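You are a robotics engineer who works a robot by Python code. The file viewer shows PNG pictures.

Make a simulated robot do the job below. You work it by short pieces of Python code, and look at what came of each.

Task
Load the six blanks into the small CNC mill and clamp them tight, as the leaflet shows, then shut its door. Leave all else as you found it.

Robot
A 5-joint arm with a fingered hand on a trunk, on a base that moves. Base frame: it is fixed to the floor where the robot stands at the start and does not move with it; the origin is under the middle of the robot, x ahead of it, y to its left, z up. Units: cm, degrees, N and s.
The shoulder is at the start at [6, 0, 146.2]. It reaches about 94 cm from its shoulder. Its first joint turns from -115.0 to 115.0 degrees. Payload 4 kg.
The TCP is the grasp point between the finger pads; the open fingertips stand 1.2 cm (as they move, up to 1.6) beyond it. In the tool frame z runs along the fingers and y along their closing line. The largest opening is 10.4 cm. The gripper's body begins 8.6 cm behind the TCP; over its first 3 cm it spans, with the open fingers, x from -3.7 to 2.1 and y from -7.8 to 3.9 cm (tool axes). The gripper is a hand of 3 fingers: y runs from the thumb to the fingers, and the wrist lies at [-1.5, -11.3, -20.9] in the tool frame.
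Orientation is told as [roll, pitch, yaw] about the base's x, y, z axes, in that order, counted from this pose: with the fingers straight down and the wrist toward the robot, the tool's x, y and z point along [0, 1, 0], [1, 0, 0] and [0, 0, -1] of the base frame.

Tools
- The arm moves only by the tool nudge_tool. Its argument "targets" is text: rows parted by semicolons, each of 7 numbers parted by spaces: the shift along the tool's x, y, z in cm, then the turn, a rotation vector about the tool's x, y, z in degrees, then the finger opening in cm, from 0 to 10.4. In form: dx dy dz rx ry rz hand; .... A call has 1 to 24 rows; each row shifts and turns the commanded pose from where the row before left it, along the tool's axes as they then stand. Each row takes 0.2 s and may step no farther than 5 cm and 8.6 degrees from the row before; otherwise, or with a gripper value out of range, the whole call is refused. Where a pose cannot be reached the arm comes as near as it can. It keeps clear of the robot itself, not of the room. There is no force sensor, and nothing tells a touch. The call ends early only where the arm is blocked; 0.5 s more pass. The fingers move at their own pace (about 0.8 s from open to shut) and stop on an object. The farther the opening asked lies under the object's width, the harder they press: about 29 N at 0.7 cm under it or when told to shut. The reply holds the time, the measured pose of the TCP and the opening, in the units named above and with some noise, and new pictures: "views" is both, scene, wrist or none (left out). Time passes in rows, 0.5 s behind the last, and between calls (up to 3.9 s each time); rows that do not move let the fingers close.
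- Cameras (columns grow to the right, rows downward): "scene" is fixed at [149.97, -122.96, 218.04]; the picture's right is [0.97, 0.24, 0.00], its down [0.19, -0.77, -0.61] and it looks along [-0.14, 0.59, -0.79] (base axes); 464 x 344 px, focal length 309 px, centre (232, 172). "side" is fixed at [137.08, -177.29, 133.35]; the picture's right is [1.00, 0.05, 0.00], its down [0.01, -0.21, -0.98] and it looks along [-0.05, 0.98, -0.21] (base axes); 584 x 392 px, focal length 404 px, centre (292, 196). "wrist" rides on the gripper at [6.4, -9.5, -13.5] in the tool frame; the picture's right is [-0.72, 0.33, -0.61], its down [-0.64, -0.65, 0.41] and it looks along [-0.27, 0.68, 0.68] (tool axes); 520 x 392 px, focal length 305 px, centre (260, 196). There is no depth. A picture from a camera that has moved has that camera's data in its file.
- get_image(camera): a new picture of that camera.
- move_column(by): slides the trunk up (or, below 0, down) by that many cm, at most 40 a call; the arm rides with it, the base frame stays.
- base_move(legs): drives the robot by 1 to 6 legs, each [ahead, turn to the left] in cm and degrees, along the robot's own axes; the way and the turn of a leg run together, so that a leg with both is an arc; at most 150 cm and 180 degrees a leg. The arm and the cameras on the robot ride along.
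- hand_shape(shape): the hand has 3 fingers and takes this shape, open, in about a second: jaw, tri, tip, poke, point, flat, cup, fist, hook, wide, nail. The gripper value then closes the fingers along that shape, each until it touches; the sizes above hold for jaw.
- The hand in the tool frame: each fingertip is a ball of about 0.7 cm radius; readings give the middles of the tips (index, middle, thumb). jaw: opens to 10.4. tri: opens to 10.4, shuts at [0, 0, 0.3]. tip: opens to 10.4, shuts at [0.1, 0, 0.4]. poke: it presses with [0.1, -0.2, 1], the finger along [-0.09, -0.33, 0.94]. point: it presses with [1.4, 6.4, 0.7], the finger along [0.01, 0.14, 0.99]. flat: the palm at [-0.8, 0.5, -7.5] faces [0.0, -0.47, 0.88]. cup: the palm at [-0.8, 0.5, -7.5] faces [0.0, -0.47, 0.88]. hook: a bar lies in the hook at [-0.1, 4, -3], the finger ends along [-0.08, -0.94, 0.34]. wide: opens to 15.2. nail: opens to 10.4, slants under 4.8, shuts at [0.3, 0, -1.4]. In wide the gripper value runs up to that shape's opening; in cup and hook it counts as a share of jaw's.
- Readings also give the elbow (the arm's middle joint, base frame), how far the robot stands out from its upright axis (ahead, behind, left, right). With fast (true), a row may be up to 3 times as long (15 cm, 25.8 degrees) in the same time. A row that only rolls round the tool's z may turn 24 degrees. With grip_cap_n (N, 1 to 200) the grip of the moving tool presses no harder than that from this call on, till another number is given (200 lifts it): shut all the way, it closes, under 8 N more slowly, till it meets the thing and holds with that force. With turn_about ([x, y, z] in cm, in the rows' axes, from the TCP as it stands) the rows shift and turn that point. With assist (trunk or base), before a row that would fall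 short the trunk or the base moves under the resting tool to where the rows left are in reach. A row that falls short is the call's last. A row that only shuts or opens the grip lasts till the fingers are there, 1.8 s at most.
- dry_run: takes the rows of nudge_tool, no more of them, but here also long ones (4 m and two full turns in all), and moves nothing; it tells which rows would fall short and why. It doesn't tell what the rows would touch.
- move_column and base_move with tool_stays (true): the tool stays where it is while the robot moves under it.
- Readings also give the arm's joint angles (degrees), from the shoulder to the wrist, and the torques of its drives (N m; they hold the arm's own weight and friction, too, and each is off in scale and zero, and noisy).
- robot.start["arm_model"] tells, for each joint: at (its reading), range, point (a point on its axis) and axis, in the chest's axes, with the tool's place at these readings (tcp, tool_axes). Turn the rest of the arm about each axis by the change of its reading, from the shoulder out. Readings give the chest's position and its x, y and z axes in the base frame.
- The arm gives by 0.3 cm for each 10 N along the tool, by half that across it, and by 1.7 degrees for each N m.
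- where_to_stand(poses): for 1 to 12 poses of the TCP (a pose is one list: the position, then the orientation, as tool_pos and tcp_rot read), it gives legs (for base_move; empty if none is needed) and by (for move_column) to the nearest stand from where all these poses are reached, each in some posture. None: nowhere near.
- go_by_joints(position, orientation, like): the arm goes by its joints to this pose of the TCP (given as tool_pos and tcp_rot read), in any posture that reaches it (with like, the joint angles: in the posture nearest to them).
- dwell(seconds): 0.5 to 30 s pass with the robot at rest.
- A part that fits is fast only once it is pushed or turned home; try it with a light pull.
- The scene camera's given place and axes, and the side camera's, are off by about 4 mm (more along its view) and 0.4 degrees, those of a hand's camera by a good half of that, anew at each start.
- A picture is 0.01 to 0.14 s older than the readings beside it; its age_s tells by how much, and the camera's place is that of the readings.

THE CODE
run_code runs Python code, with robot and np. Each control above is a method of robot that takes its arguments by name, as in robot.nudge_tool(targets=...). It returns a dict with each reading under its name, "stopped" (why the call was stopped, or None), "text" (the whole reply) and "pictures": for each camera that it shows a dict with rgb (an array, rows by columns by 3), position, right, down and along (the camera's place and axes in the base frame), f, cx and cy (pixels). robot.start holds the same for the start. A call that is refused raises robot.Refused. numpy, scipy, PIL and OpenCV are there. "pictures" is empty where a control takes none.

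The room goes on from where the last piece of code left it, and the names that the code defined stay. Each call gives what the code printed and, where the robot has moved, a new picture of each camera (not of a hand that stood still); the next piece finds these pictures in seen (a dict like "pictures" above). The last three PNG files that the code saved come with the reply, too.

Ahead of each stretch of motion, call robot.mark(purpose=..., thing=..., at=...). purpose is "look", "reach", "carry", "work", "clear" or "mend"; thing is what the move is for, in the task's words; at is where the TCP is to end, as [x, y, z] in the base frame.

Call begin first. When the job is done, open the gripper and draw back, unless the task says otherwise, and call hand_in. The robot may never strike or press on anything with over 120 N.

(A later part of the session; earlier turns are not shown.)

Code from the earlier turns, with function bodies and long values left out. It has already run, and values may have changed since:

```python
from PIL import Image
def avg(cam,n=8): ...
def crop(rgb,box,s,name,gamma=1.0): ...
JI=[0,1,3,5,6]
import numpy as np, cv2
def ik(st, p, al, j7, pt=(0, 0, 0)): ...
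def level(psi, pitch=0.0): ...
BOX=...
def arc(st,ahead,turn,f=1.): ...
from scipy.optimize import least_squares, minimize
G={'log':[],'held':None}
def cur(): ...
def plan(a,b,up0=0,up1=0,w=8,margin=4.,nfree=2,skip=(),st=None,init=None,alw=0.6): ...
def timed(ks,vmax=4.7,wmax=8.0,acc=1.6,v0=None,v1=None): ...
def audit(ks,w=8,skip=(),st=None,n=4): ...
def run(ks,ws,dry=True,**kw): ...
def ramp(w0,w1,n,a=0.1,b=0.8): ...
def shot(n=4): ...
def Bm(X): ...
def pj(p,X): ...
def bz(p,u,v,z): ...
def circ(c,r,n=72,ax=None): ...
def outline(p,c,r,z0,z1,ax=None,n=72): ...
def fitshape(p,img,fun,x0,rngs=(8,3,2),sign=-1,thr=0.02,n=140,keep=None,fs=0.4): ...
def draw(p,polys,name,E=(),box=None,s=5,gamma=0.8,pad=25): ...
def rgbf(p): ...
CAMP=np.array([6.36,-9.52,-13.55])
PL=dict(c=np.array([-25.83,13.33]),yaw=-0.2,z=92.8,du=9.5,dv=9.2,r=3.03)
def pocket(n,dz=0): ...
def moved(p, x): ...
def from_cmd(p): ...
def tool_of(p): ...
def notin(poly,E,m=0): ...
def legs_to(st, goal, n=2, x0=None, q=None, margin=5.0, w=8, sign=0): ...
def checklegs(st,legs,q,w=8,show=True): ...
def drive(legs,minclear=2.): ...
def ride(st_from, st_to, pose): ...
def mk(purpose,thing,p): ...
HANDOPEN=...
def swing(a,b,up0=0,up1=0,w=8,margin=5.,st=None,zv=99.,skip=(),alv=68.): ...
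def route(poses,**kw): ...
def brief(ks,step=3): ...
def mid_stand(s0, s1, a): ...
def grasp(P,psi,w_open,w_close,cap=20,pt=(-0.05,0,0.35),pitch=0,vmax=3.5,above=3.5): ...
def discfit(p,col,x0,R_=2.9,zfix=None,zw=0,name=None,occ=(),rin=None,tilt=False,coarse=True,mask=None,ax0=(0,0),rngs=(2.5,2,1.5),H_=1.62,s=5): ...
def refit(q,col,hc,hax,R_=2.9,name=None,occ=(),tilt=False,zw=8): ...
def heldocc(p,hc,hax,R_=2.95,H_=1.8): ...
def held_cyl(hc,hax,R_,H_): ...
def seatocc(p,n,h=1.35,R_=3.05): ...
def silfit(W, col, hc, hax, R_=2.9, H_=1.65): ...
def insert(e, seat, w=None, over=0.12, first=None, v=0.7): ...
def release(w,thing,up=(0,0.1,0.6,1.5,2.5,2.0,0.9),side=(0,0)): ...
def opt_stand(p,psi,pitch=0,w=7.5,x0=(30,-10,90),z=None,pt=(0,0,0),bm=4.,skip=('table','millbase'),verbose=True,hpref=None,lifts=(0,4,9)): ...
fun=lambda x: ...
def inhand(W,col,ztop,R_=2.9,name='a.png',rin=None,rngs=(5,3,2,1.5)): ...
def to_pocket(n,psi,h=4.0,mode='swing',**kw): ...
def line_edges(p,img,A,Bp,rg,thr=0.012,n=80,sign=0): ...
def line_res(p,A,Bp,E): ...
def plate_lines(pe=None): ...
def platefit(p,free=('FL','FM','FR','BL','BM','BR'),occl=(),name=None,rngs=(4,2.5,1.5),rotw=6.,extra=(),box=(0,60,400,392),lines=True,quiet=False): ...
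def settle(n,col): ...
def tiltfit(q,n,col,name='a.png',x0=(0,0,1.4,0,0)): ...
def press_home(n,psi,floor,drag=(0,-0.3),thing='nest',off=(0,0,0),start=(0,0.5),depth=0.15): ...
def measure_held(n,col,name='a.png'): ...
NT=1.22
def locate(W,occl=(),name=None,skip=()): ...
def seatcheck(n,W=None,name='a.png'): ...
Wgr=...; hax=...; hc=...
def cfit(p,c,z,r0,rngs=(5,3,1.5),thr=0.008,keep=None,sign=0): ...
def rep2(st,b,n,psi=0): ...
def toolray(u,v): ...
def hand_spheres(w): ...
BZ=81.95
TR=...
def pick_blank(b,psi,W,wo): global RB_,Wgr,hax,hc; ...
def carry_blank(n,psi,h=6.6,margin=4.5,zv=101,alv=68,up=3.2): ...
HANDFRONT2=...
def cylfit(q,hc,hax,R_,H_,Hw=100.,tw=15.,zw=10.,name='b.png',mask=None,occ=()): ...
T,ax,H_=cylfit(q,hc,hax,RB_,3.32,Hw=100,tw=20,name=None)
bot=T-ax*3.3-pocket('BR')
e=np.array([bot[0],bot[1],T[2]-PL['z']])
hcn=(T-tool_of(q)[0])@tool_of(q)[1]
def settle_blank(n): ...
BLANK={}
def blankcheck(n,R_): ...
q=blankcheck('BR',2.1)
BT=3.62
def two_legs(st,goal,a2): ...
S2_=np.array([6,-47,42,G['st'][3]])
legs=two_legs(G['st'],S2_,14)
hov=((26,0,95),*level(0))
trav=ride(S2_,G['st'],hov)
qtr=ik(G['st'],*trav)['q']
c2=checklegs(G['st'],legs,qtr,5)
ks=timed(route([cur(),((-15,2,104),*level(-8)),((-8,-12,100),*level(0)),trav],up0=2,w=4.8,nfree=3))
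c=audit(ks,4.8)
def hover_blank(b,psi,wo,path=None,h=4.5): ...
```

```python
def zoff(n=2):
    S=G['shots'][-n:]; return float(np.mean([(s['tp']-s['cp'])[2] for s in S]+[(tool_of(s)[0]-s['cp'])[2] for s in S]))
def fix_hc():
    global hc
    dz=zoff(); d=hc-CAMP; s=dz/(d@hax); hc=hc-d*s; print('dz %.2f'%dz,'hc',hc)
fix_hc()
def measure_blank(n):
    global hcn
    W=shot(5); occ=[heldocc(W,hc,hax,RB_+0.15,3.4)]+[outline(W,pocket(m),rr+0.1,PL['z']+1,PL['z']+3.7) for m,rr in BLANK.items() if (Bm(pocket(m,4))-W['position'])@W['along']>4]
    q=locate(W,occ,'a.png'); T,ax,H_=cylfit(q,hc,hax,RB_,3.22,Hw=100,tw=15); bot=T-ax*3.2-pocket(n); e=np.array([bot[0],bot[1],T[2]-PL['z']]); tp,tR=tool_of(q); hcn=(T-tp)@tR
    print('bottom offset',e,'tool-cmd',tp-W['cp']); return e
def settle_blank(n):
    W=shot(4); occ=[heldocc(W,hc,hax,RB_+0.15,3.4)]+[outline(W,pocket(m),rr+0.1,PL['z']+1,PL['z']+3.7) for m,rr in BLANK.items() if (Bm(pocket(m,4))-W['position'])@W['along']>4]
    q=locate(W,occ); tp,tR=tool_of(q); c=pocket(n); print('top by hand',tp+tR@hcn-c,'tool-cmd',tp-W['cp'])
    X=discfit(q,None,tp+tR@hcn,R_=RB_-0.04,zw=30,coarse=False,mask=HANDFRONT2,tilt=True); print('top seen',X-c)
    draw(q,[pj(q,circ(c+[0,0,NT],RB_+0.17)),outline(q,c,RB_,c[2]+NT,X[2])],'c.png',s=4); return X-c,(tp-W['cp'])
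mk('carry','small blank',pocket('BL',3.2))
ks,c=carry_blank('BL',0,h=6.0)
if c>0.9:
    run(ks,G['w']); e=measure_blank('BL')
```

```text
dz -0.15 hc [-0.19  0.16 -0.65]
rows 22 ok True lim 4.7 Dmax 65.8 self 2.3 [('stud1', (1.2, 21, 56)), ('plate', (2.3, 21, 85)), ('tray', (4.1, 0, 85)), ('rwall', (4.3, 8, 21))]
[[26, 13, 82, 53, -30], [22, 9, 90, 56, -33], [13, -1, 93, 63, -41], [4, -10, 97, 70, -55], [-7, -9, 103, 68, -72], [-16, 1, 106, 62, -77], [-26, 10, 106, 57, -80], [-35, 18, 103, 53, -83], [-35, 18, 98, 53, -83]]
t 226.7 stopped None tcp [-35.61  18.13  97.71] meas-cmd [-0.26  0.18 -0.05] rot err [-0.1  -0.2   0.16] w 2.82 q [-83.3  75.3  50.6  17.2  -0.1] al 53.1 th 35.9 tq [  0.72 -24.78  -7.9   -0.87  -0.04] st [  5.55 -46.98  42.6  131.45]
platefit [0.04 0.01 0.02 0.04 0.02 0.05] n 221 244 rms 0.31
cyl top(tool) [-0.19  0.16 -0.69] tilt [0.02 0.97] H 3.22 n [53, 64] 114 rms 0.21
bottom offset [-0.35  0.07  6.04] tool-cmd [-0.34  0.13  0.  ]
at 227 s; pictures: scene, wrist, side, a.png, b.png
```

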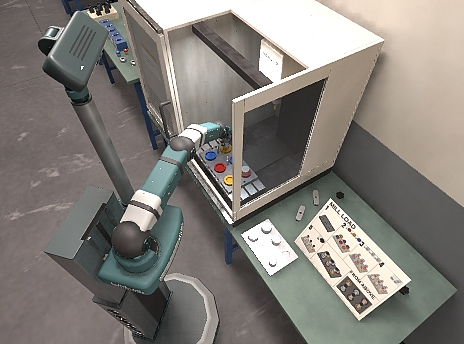

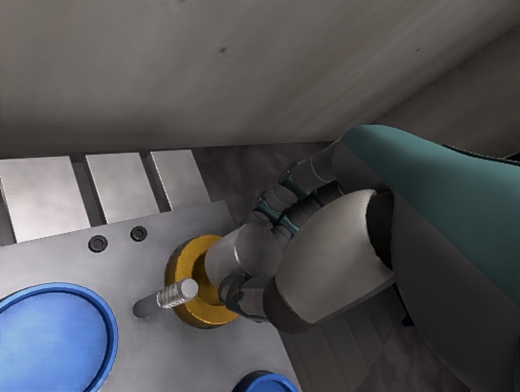

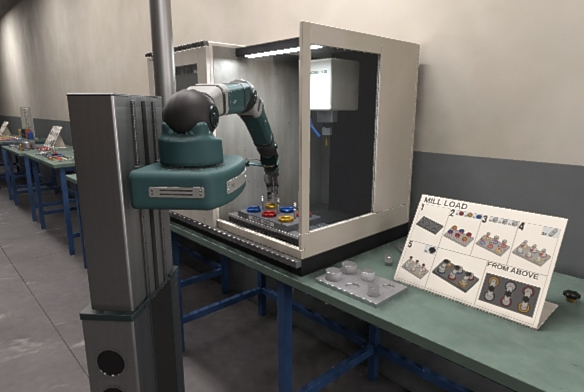

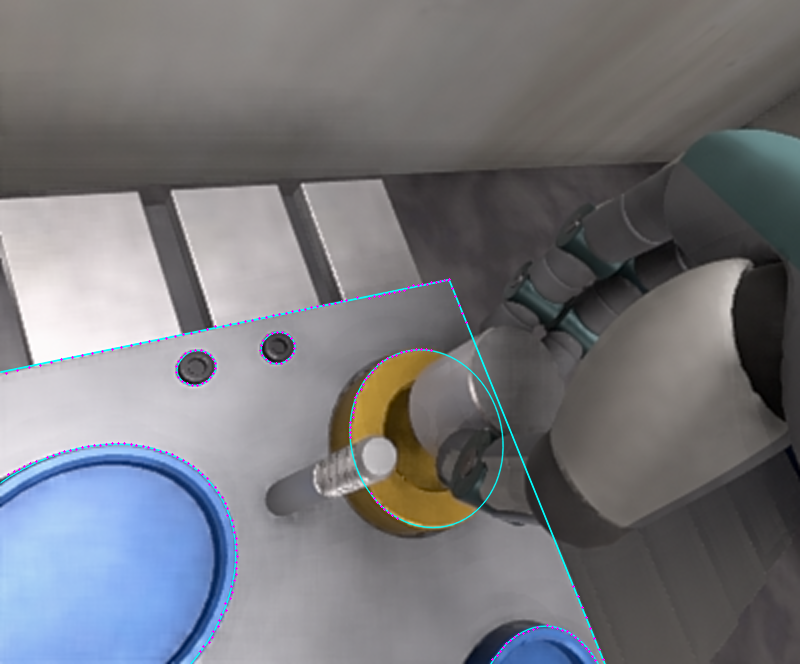

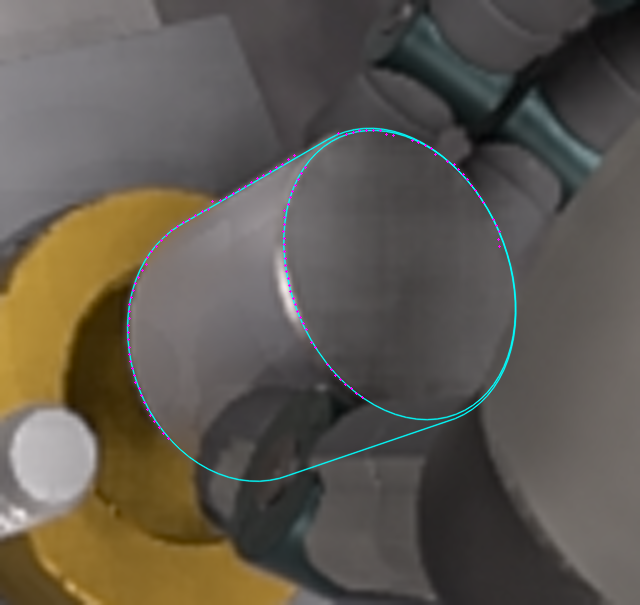

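```python
r=insert(e,BT,over=0.03,first=0.9); t_,o_=settle_blank('BL')
def next_blank(n,R_,thing,b,psi,wo,margin=4.5):
    release(2*R_+0.35,thing,up=(0,0,0.15,0.6,1.3,1.8,1.2,0.5)); blankcheck(n,R_)
    ks=swing(cur(),((*TR[b][:2],BZ+4.5),*level(psi)),up0=2,up1=5,w=wo,zv=100,margin=margin)
    mk('reach',{'S':'small','M':'medium','L':'large'}[b[0]]+' blank',(*TR[b][:2],BZ-0.5))
    W=hover_blank(b,psi,wo,path=ks); pick_blank(b,psi,W,wo); fix_hc()
```

```text
t 228.1 stopped None tcp [-35.25  18.01  95.87] meas-cmd [-0.25  0.12  0.56] rot err [ 0.12 -0.16  0.26] w 2.83 q [-83.1  77.4  49.8  15.8  -0.3] al 53.0 th 35.7 tq [  0.3  -17.85  -4.51   0.22  -0.05] st [  5.55 -46.99  42.6  131.43]
platefit [-0.06  0.09  0.03  0.1   0.02 -0.01] n 237 252 rms 0.35
top by hand [0.1  0.03 4.12] tool-cmd [-0.25  0.11  0.53]
disc [-35.25  18.34  96.53] tilt [0.1  1.02] n 62 73 rms 0.36
top seen [0.03 0.14 4.12]
at 228 s; pictures: scene, wrist, side, c.png
```

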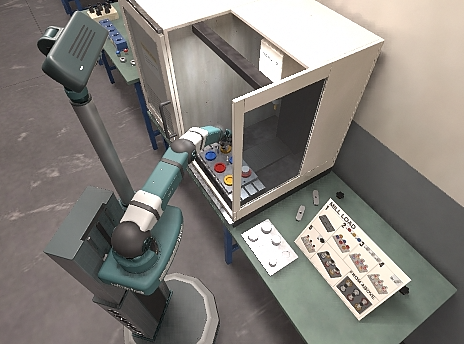

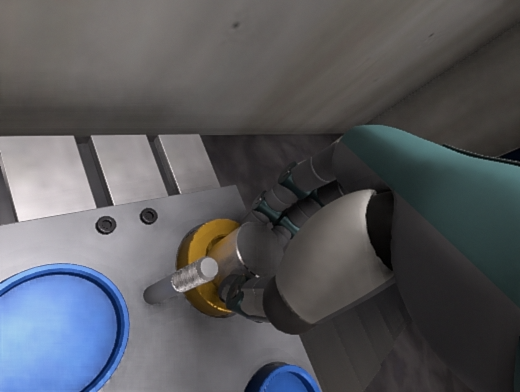

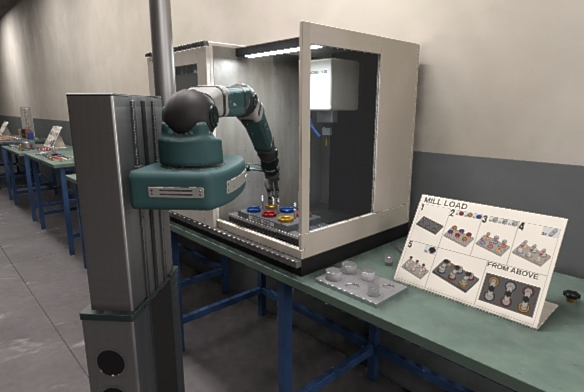

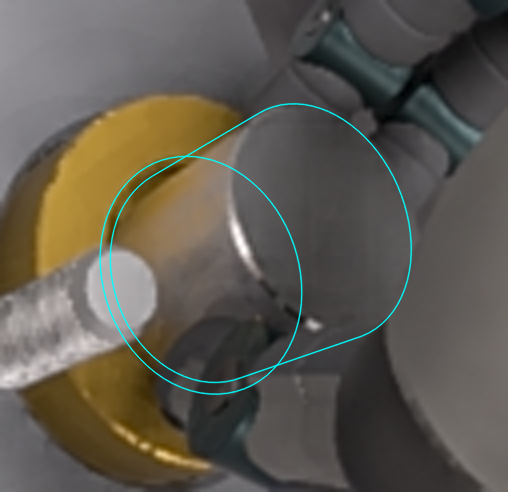

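```python
release(3.75,'small blank',up=(0.45,0,0.15,0.6,1.3,1.8,1.2,0.5)); q=blankcheck('BL',1.7)
D2=avg('side',6); S2=avg('scene',4)
draw(D2,[outline(D2,pocket(n),rr,PL['z']+NT,PL['z']+4.0) for n,rr in BLANK.items()],'c.png',box=(245,185,310,225),s=14,gamma=0.9);
crop(G['shots'][-1]['rgb'],(140,220,280,340),6,'a.png',0.8)
```

```text
t 230.1 stopped None tcp [-35.12  17.93 101.33] meas-cmd [-0.12  0.04  0.02] rot err [ 0.04 -0.22  0.26] w 3.68 q [-83.1  69.9  55.3  17.8  -0.3] al 53.0 th 35.7 tq [  0.4  -23.9   -7.85  -0.66   0.04] st [  5.56 -46.99  42.6  131.44]
platefit [ 0.02 -0.02  0.08  0.13  0.    0.01] n 247 267 rms 0.37
disc [-35.23  17.8   96.61] tilt [-0.31  2.01] n 125 134 rms 0.27
top [ 0.06 -0.39  4.2 ]
at 230 s; pictures: scene, wrist, side, b.png, c.png, a.png
```

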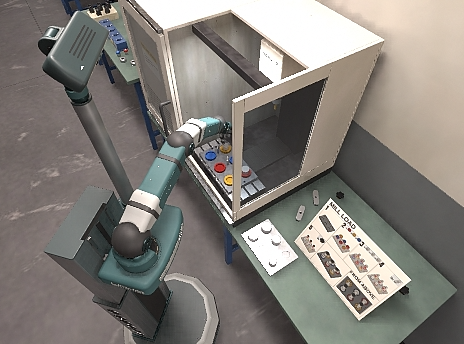

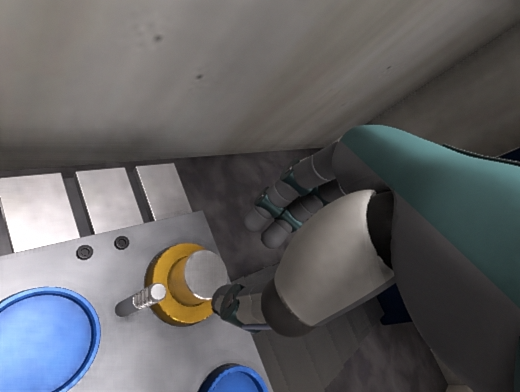

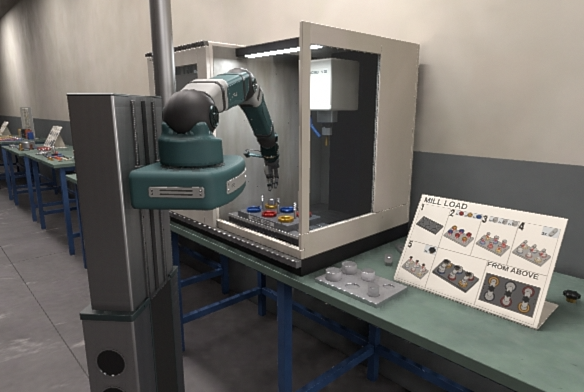

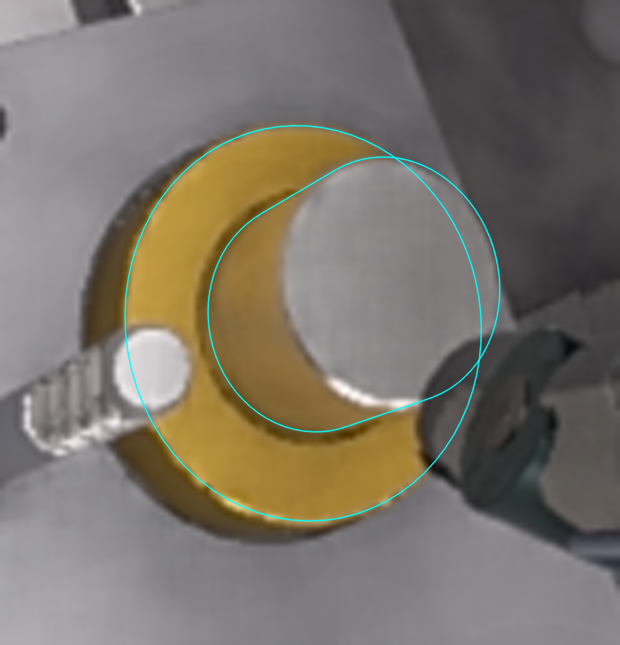

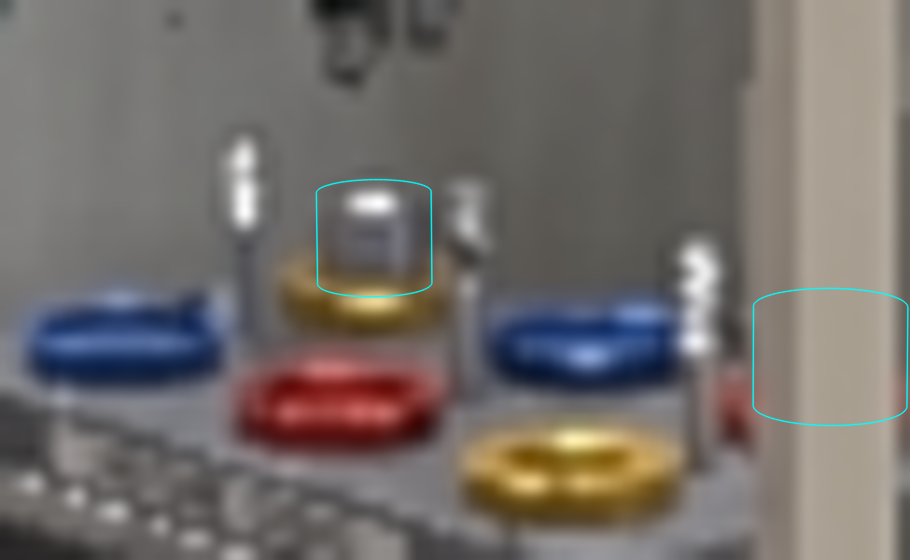

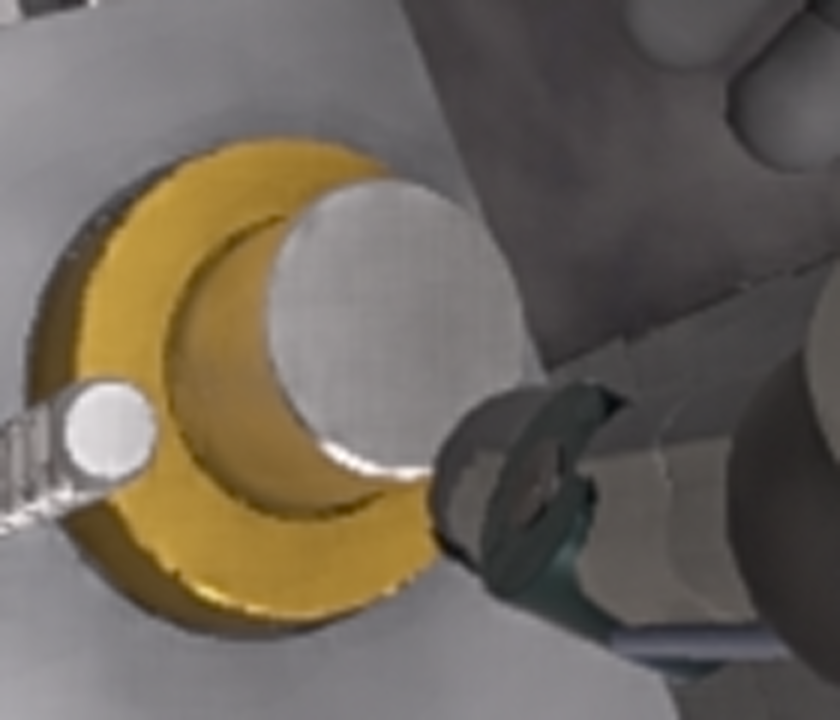

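```python
def blankcheck(n,R_):
    W=shot(4); c=pocket(n); occ=[outline(W,pocket(m),rr+0.1,PL['z']+1,PL['z']+3.7) for m,rr in {**BLANK,n:R_}.items() if (Bm(pocket(m,4))-W['position'])@W['along']>4]
    q=locate(W,occ); BLANK[n]=R_; sh=lambda x:pj(q,circ(c+[0,0,x[0]],R_-0.02)); x,E,qf=fitshape(q,rgbf(q),sh,[BT],(4,2.5,1.5),0,0.012,keep=lambda E:notin(HANDOPEN,E,1)); print('top height if centred',x,qf)
    draw(q,[pj(q,circ(c+[0,0,NT],2.9)),outline(q,c,R_,c[2]+NT,c[2]+BT)],'b.png',s=4); BOX['b'+n]=(c[0]-R_*.85,c[0]+R_*.85,c[1]-R_*.85,c[1]+R_*.85,c[2],c[2]+3.65); return q
def fetch_blank(b,psi,wo,margin=4.5):
    ks=swing(cur(),((*TR[b][:2],BZ+4.5),*level(psi)),up0=2,up1=5,w=wo,zv=100,margin=margin)
    mk('reach',{'S':'small','M':'medium','L':'large'}[b[0]]+' blank',(*TR[b][:2],BZ-0.5))
    W=hover_blank(b,psi,wo,path=ks); pick_blank(b,psi,W,wo); fix_hc()
fetch_blank('L1',8,5.9)
mk('carry','large blank',pocket('BM',3.2))
ks,c=carry_blank('BM',8,h=6.0)
if c>0.9:
    run(ks,G['w']); e=measure_blank('BM')
```

```text
rows 19 ok True lim 4.8 Dmax 63.9 self 2.2 [('tray', (3.0, 18, 34)), ('stud1', (3.7, 0, 54)), ('rwall', (3.9, 18, 31)), ('stud2', (4.4, 3, 44))]
t 234.3 stopped None tcp [10.01  4.94 86.22] meas-cmd [-0.09 -0.06 -0.23] rot err [ 0.1  -0.01 -0.21] w 5.83 q [-46.5  64.6 114.6 -36.6  -9.9] al 52.6 th -0.9 tq [  0.55 -17.64  -2.32  -0.79   0.02] st [  5.56 -46.99  42.6  131.45]
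disc [10.5   5.33 81.96] tilt [-0. -0.] n 114 135 rms 0.35
Traceback (most recent call last):
  File "code90", line 9, in <module>
    fetch_blank('L1',8,5.9)
    ~~~~~~~~~~~^^^^^^^^^^^^
  File "code90", line 8, in fetch_blank
    W=hover_blank(b,psi,wo,path=ks); pick_blank(b,psi,W,wo); fix_hc()
                                     ~~~~~~~~~~^^^^^^^^^^^^
  File "code80", line 7, in pick_blank
    if np.hypot(*(X[:2]-TR[b][:2]))>0.5: raise RuntimeError('odd fit')
                                         ^^^^^^^^^^^^^^^^^^^^^^^^^^^^^
RuntimeError: odd fit
at 234 s; pictures: scene, wrist, side
```

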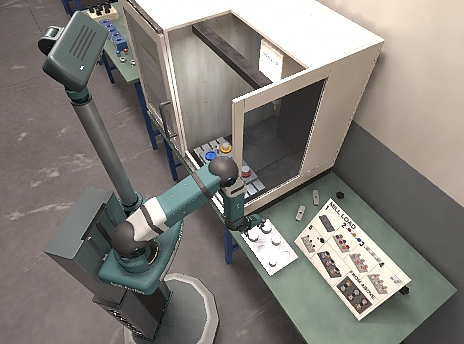

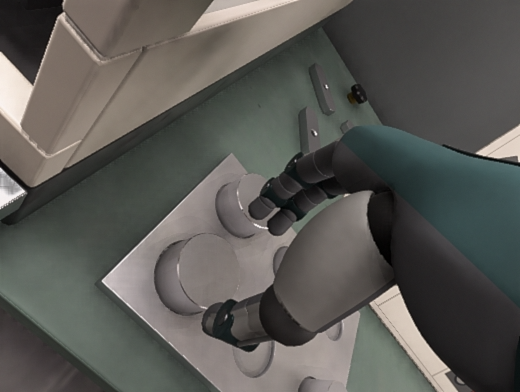

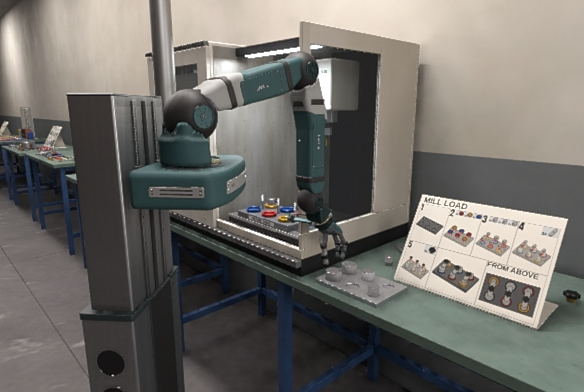

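```python
def cam_off(W):
    off=((W['tp']-W['cp'])+(tool_of(W)[0]-W['cp']))/2*0.9
    return moved(from_cmd(W),np.r_[off,0,0,0]),off
def pick_blank(b,psi,W,wo):
    global hc,hax,Wgr,RB_
    RB_=TR[b][2]; q,off=cam_off(W)
    X=discfit(q,None,[*TR[b][:2],BZ],R_=RB_-0.04,zw=60,coarse=False,rngs=(7,4,2,1.5),name='c.png',s=3)
    if np.hypot(*(X[:2]-TR[b][:2]))>0.5: raise RuntimeError('odd fit')
    r=grasp(np.array([X[0],X[1],BZ-0.85])-off,psi,wo,2*RB_-1.3,above=2.5); print(r['fingertips'])
    Wgr=shot(5); hc,hax=inhand(Wgr,None,BZ-zoff(),R_=RB_-0.04,rngs=(5,3,2,1.5),name=None); G['held']=held_cyl(hc,hax,RB_,3.3)
def fix_hc(): pass
pick_blank('L1',8,G['shots'][-1],5.9)
mk('carry','large blank',pocket('BM',3.2))
ks,c=carry_blank('BM',8,h=6.0)
if c>0.9:
    run(ks,G['w']); e=measure_blank('BM')
```

```text
disc [10.34  5.18 81.95] tilt [-0. -0.] n 118 127 rms 0.30
rows 4 ok True lim 33.9 Dmax 46.8 self 9.2 [('rwall', (3.7, 2, 31)), ('plate', (9.5, 3, 31)), ('leaf', (15.4, 3, 44)), ('foot', (15.8, 3, 44))]
t 236.8 stopped None tcp [10.19  5.27 81.57] meas-cmd [-0.18  0.03 -0.04] rot err [-0.01  0.08  0.21] w 4.12 q [-46.2  72.5 108.3 -38.2 -10.1] al 52.6 th -1.2 tq [  0.06 -18.91  -1.61  -0.86   0.01] st [  5.56 -47.    42.6  131.46]
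[[0.59, 2.96, 0.4], [-1.14, 2.85, 0.37], [-0.02, -2.72, 0.31]]
disc [10.33  5.42 82.07] tilt [-0.  0.] n 83 92 rms 0.40
in tool [-0.03  0.18 -0.45] axis [-0.11 -0.   -0.99]
rows 18 ok True lim 4.8 Dmax 60.5 self 2.4 [('stud2', (1.4, 17, 55)), ('plate', (2.6, 17, 83)), ('rwall', (4.3, 16, 13)), ('tray', (5.3, 0, 82))]
[[10, 5, 82, 53, -46], [10, 1, 91, 57, -46], [6, -10, 97, 69, -53], [-5, -9, 103, 68, -70], [-14, 1, 106, 62, -75], [-21, 12, 106, 56, -77], [-26, 18, 100, 53, -77]]
t 241.4 stopped None tcp [-25.61  17.92  97.86] meas-cmd [-0.1  -0.08 -0.09] rot err [-0.21 -0.06 -0.11] w 4.18 q [-77.3  64.9  72.4   5.4  -9.9] al 52.7 th 29.9 tq [  0.83 -23.35  -7.92  -0.88   0.01] st [  5.56 -47.    42.6  131.46]
platefit [-0.04  0.07  0.    0.06 -0.16 -0.14] n 316 360 rms 0.34
cyl top(tool) [ 0.08  0.07 -0.47] tilt [-2.08 -2.08] H 3.22 n [43, 60] 100 rms 0.22
bottom offset [-0.03 -0.11  5.89] tool-cmd [-0.12 -0.06 -0.11]
at 241 s; pictures: scene, wrist, side, c.png, a.png, b.png
```

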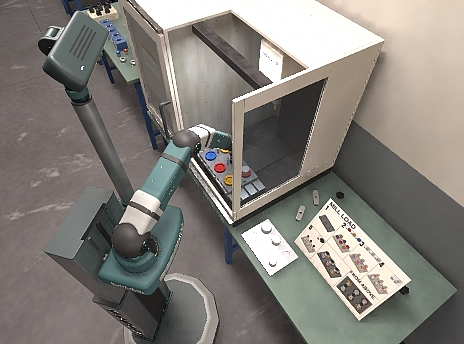

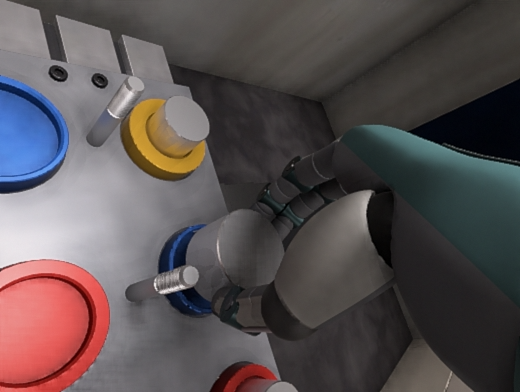

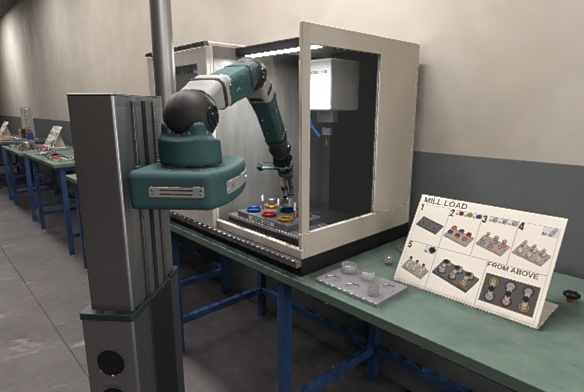

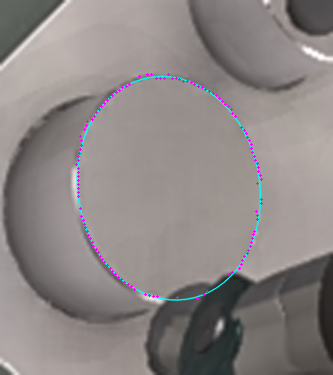

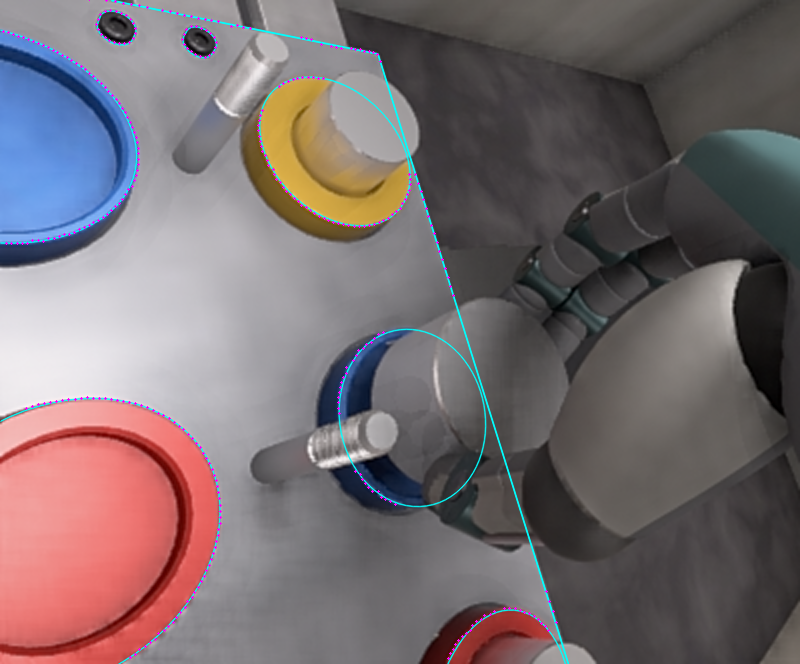

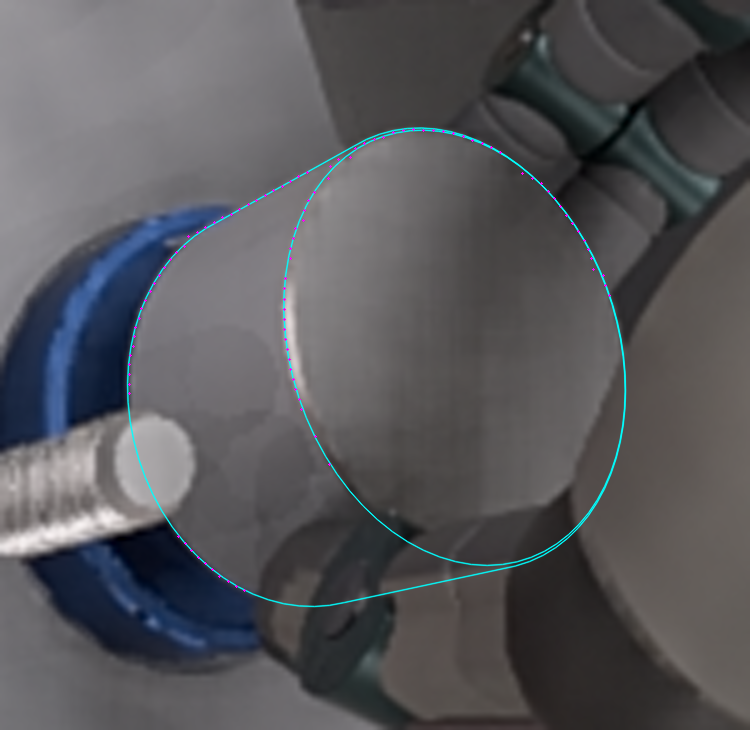

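```python
r=insert(e,3.8,over=0.0,first=0.9); t_,o_=settle_blank('BM')
```

```text
t 242.7 stopped None tcp [-25.5   18.05  95.81] meas-cmd [-0.02 -0.05 -0.05] rot err [-0.21 -0.06 -0.05] w 4.12 q [-77.2  67.8  70.5   4.4 -10. ] al 52.7 th 29.8 tq [  0.89 -23.49  -7.36  -1.04   0.07] st [  5.56 -47.    42.6  131.47]
platefit [ 0.04  0.28 -0.08 -0.02 -0.16 -0.07] n 295 324 rms 0.35
top by hand [-0.1  -0.07  3.8 ] tool-cmd [-0.11 -0.02 -0.11]
disc [-25.76  18.06  96.21] tilt [-2.69 -1.82] n 73 78 rms 0.23
top seen [-0.12 -0.07  3.8 ]
at 243 s; pictures: scene, wrist, side, c.png
```

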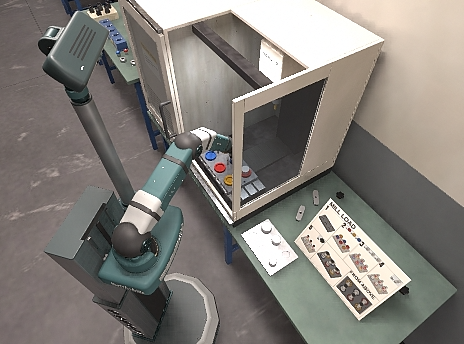

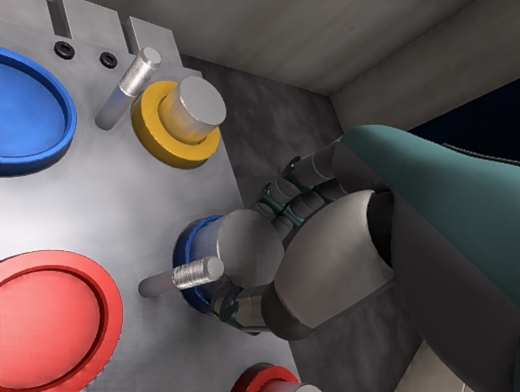

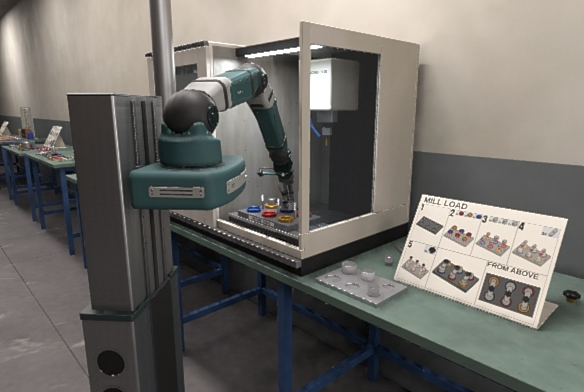

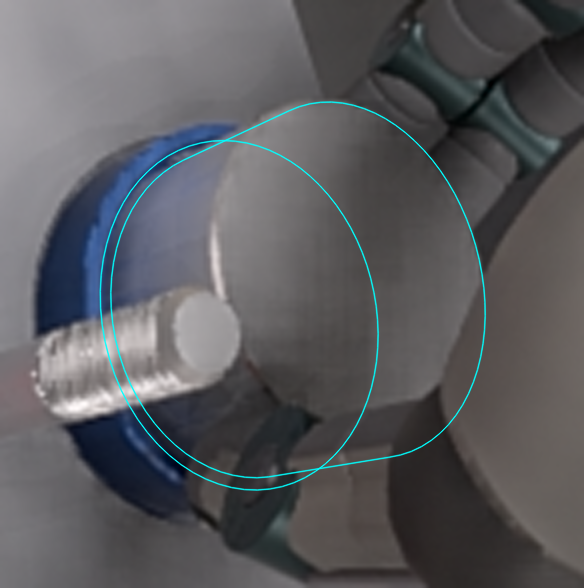

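```python
release(5.35,'large blank',up=(0,0,0.15,0.6,1.3,1.8,1.2,0.5)); q=blankcheck('BM',2.5)
Image.open('b.png').save('a.png')
TR['L2']=(10.35,13.15,2.5)
Wl1=[s for s in G['shots'] if abs(s['t']-234.3)<0.2][0]
print('mill base line',[bz(Wl1,*px,77.95)[:2] for px in ((18,222),(150,135),(300,42))])
def hover_blank(b,psi,wo,path=None,h=4.5):
    ks=timed(path); c=audit(ks,wo)
    if c<0.9: raise RuntimeError('too close')
    run(ks,ramp(G['w'],wo,len(ks),0.3,0.9)); return shot(5)
path=swing(cur(),((TR['L2'][0]+0.8,TR['L2'][1]-0.5,BZ+4.5),*level(12)),up0=2,up1=5,w=5.9,zv=100,margin=4.5)
mk('reach','large blank',(*TR['L2'][:2],BZ-0.5)); W=hover_blank('L2',12,5.9,path)
```

```text
t 245.2 stopped None tcp [-25.58  18.03 101.36] meas-cmd [-0.1  -0.07 -0.05] rot err [-0.21 -0.06 -0.05] w 5.39 q [-77.2  61.   73.8   7.9 -10. ] al 52.7 th 29.8 tq [  0.52 -22.12  -7.29  -0.67   0.05] st [  5.56 -47.    42.6  131.47]
platefit [-0.09 -0.07  0.08  0.11 -0.11 -0.04] n 325 353 rms 0.32
top height if centred [3.63] (108, 0.47)
mill base line [array([0.5 , 0.66]), array([ 0.42, 12.13]), array([ 0.97, 52.18])]
rows 20 ok True lim 4.8 Dmax 59.0 self 2.2 [('rwall', (1.8, 19, 31)), ('tray', (3.0, 19, 34)), ('stud2', (3.7, 0, 54)), ('bBM', (5.3, 0, 34))]
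t 249.6 stopped None tcp [11.14 12.62 86.42] meas-cmd [-0.01 -0.03 -0.03] rot err [-0.    0.02 -0.14] w 5.77 q [-45.9  67.2 100.5 -25.6 -15. ] al 52.1 th -1.5 tq [ -0.01 -19.76  -3.19  -0.81   0.08] st [  5.56 -47.    42.6  131.47]
at 250 s; pictures: scene, wrist, side, b.png, a.png
```

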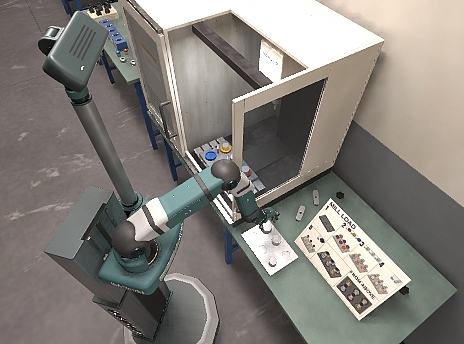

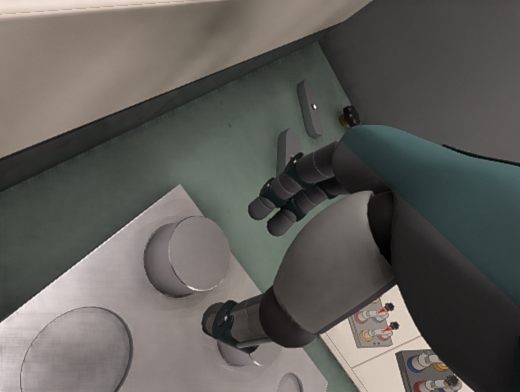

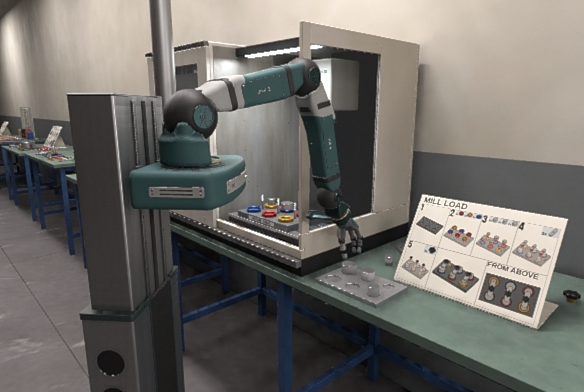

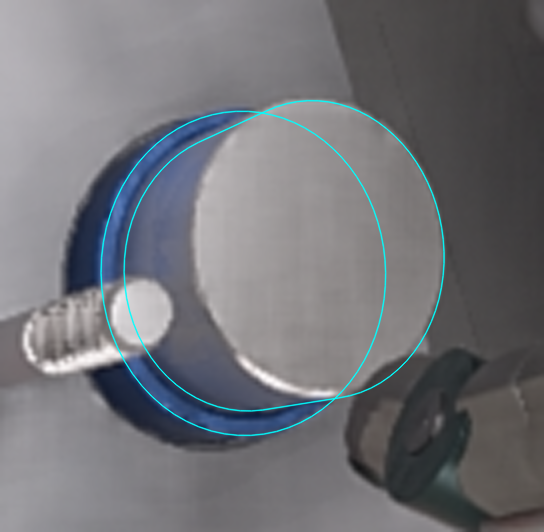

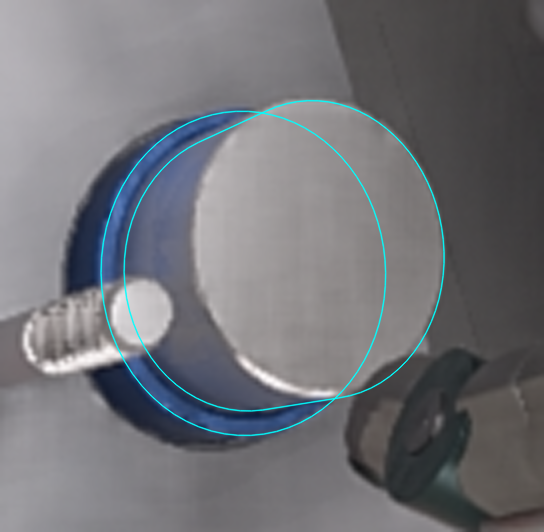

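```python
pick_blank('L2',12,W,5.9)
mk('carry','large blank',pocket('FL',3.2))
ks,c=carry_blank('FL',12,h=6.0)
if c>0.9:
    run(ks,G['w']); e=measure_blank('FL')
```

```text
disc [10.34 13.27 81.96] tilt [-0. -0.] n 118 122 rms 0.28
rows 4 ok True lim 48.9 Dmax 53.4 self 11.4 [('rwall', (1.2, 1, 31)), ('plate', (5.9, 3, 31)), ('rwall2', (9.1, 2, 39)), ('leaf', (11.4, 3, 44))]
t 252.3 stopped None tcp [10.25 13.29 81.36] meas-cmd [-0.1  -0.04 -0.12] rot err [ 0.08  0.13 -0.17] w 4.12 q [-46.8  75.6  92.8 -26.4 -14.9] al 52.0 th -0.6 tq [  0.52 -20.05  -3.13  -0.73  -0.02] st [  5.56 -47.    42.6  131.48]
[[0.73, 3.03, 0.33], [-1.12, 2.86, 0.48], [0.09, -2.78, 0.38]]
disc [10.5  13.58 82.04] tilt [-0. -0.] n 82 85 rms 0.33
in tool [-0.29  0.23 -0.52] axis [-0.16 -0.   -0.99]
rows 19 ok True lim 5.2 Dmax 58.4 self 2.2 [('stud1', (1.6, 18, 45)), ('plate', (2.6, 18, 86)), ('rwall', (3.1, 0, 31)), ('tray', (4.6, 0, 82))]
[[10, 13, 82, 52, -46], [12, 8, 90, 55, -44], [11, -5, 94, 64, -46], [1, -11, 100, 69, -64], [-12, -5, 103, 63, -77], [-24, 3, 104, 58, -83], [-35, 8, 103, 52, -88], [-35, 8, 98, 52, -88]]
t 257.2 stopped None tcp [-35.41   8.5   97.87] meas-cmd [-0.12  0.03  0.02] rot err [-0.01  0.01 -0.02] w 4.08 q [-88.7  62.4  78.6   1.1 -15. ] al 52.1 th 41.3 tq [  0.11 -23.58  -7.16  -1.04   0.  ] st [  5.57 -47.    42.6  131.48]
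platefit [-0.09 -0.01  0.01 -0.04  0.04 -0.14] n 126 132 rms 0.25
cyl top(tool) [-0.25  0.06 -0.62] tilt [-1.79 -1.86] H 3.22 n [59, 52] 110 rms 0.21
bottom offset [-0.08 -0.01  5.92] tool-cmd [-0.29  0.03 -0.16]
at 257 s; pictures: scene, wrist, side, c.png, a.png, b.png
```

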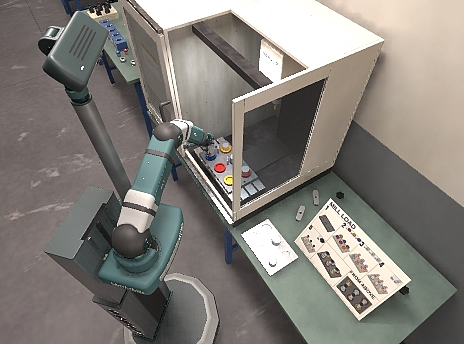

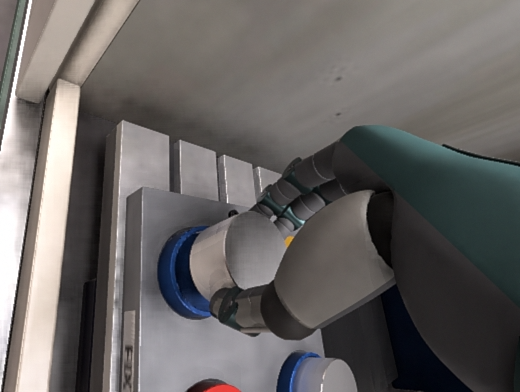

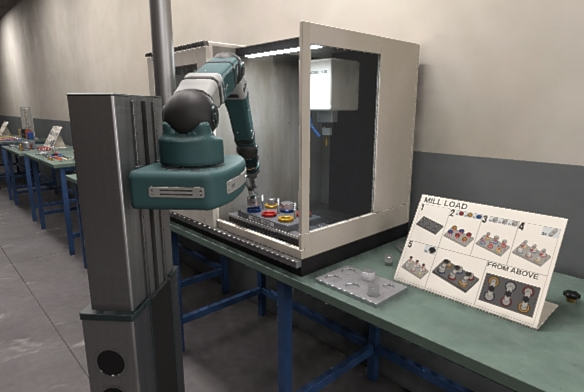

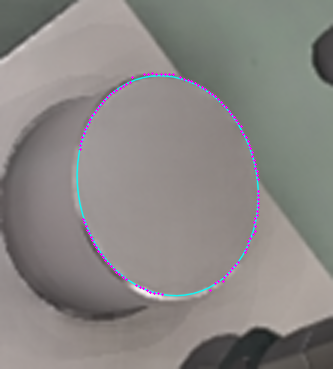

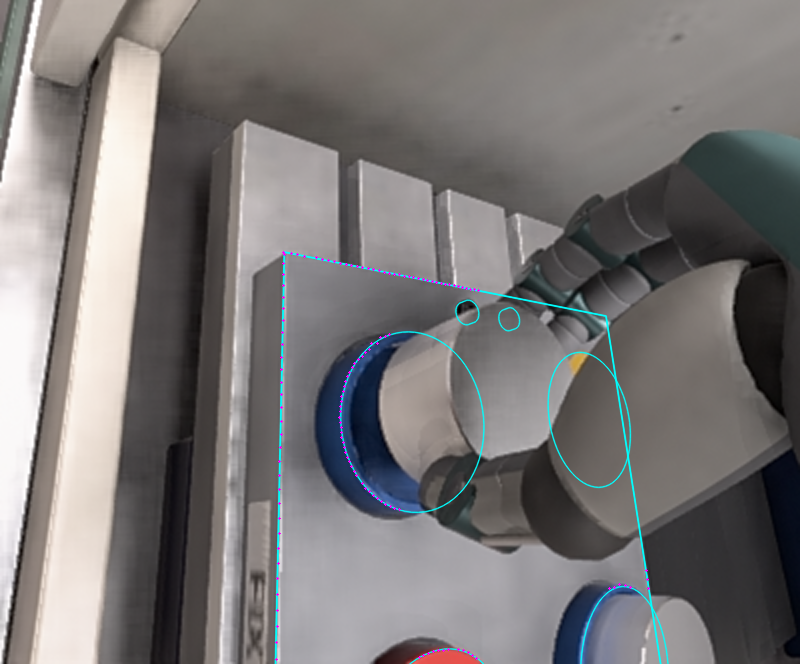

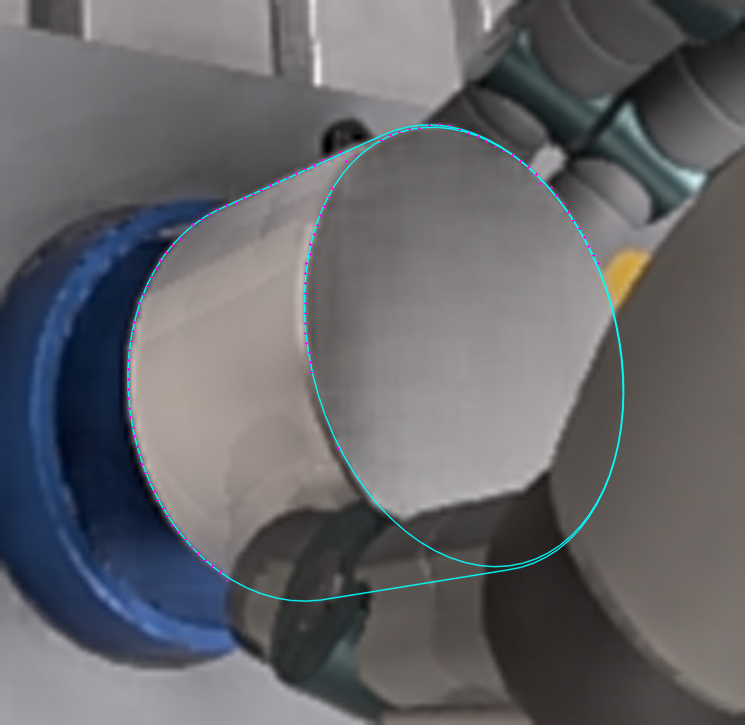

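```python
tq0=np.array(G['r']['joint torques'])[JI]
r=insert(e,3.8,over=0.0,first=0.9); t_,o_=settle_blank('FL'); dtq=np.array(r['joint torques'])[JI]-tq0
if t_[2]<4.0 and abs(dtq[3])<0.45:
    release(5.35,'large blank',up=(0,0,0.15,0.6,1.3,1.8,1.2,0.5)); q=blankcheck('FL',2.5); Image.open('b.png').save('d.png')
    fetch_blank('M2',15,5.3)
    mk('carry','medium blank',pocket('FM',3.2))
    ks,c=carry_blank('FM',15,h=6.0)
    if c>0.9:
        run(ks,G['w']); e=measure_blank('FM'); Image.open('d.png').save('d.png')
```

```text
t 258.4 stopped None tcp [-35.28   8.58  95.76] meas-cmd [-0.07  0.11  0.04] rot err [-0.07 -0.07  0.04] w 4.1 q [-88.5  64.9  77.4  -0.3 -15.1] al 52.0 th 41.1 tq [  0.77 -22.62  -6.49  -0.77  -0.01] st [  5.56 -47.    42.6  131.48]
platefit [-0.09 -0.08 -0.06 -0.01  0.04 -0.05] n 85 87 rms 0.26
top by hand [-0.01 -0.11  3.91] tool-cmd [-0.2   0.03 -0.05]
disc [-35.4    8.64  96.32] tilt [-0.78 -1.06] n 63 73 rms 0.29
top seen [-0.05 -0.12  3.91]
t 261.1 stopped None tcp [-35.3    8.61 101.29] meas-cmd [-0.08  0.13  0.02] rot err [-0.01  0.01  0.04] w 5.39 q [-88.5  57.9  80.7   3.4 -15.1] al 52.0 th 41.1 tq [  0.58 -21.51  -6.88  -0.67   0.  ] st [  5.56 -47.01  42.6  131.48]
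platefit [-0.02 -0.03 -0.   -0.   -0.01 -0.12] n 176 199 rms 0.30
top height if centred [3.51] (119, 0.4)
rows 20 ok True lim 4.9 Dmax 56.7 self 2.1 [('tray', (3.0, 19, 34)), ('stud1', (3.3, 0, 44)), ('rwall', (4.4, 11, 21)), ('bFL', (5.1, 0, 34))]
t 265.5 stopped None tcp [17.94 13.06 86.44] meas-cmd [-0.09 -0.01 -0.01] rot err [-0.1   0.04 -0.13] w 5.38 q [-39.2  67.7  98.6 -24.7 -19. ] al 51.6 th -8.2 tq [  0.32 -19.76  -3.82  -0.86   0.  ] st [  5.57 -47.01  42.6  131.48]
disc [18.18 13.19 81.95] tilt [-0. -0.] n 131 140 rms 0.28
rows 4 ok True lim 50.2 Dmax 53.7 self 13.0 [('leaf', (4.9, 3, 44)), ('foot', (5.3, 3, 44)), ('rwall', (7.6, 0, 31)), ('fin2', (11.4, 3, 49))]
t 267.7 stopped None tcp [18.12 13.3  81.56] meas-cmd [-0.04  0.11  0.12] rot err [-0.09 -0.06 -0.02] w 3.48 q [-39.2  75.7  91.9 -26.1 -19. ] al 51.5 th -8.2 tq [  0.58 -20.89  -3.65  -0.76   0.08] st [  5.57 -47.01  42.6  131.49]
[[0.68, 2.41, 0.46], [-1.12, 2.43, 0.3], [-0.09, -2.38, 0.33]]
disc [18.31 13.37 81.93] tilt [-0. -0.] n 91 91 rms 0.17
in tool [-0.26  0.15 -0.44] axis [-0.2  -0.   -0.98]
rows 18 ok True lim 4.9 Dmax 52.5 self 2.5 [('stud2', (1.4, 17, 45)), ('plate', (2.6, 17, 85)), ('rwall', (4.3, 5, 21)), ('bBM', (4.6, 17, 44))]
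[[18, 13, 82, 51, -39], [16, 9, 90, 54, -40], [11, -3, 94, 63, -45], [3, -11, 99, 69, -60], [-9, -5, 103, 63, -74], [-19, 4, 104, 56, -80], [-26, 8, 100, 51, -82]]
t 272.4 stopped None tcp [-25.84   8.45  97.85] meas-cmd [-0.14 -0.01 -0.07] rot err [-0.18  0.02 -0.  ] w 3.04 q [-82.3  55.5  94.8  -8.6 -18.8] al 51.7 th 34.9 tq [  0.47 -19.88  -5.81  -0.66   0.01] st [  5.57 -47.01  42.6  131.49]
platefit [-0.04 -0.01 -0.1   0.03 -0.11 -0.12] n 163 182 rms 0.38
cyl top(tool) [-0.19  0.13 -0.47] tilt [-2.    5.57] H 3.22 n [13, 46] 44 rms 0.40
bottom offset [-0.12 -0.5   5.97] tool-cmd [-0.19 -0.11 -0.05]
at 274 s; pictures: scene, wrist, side, a.png, b.png, d.png
```

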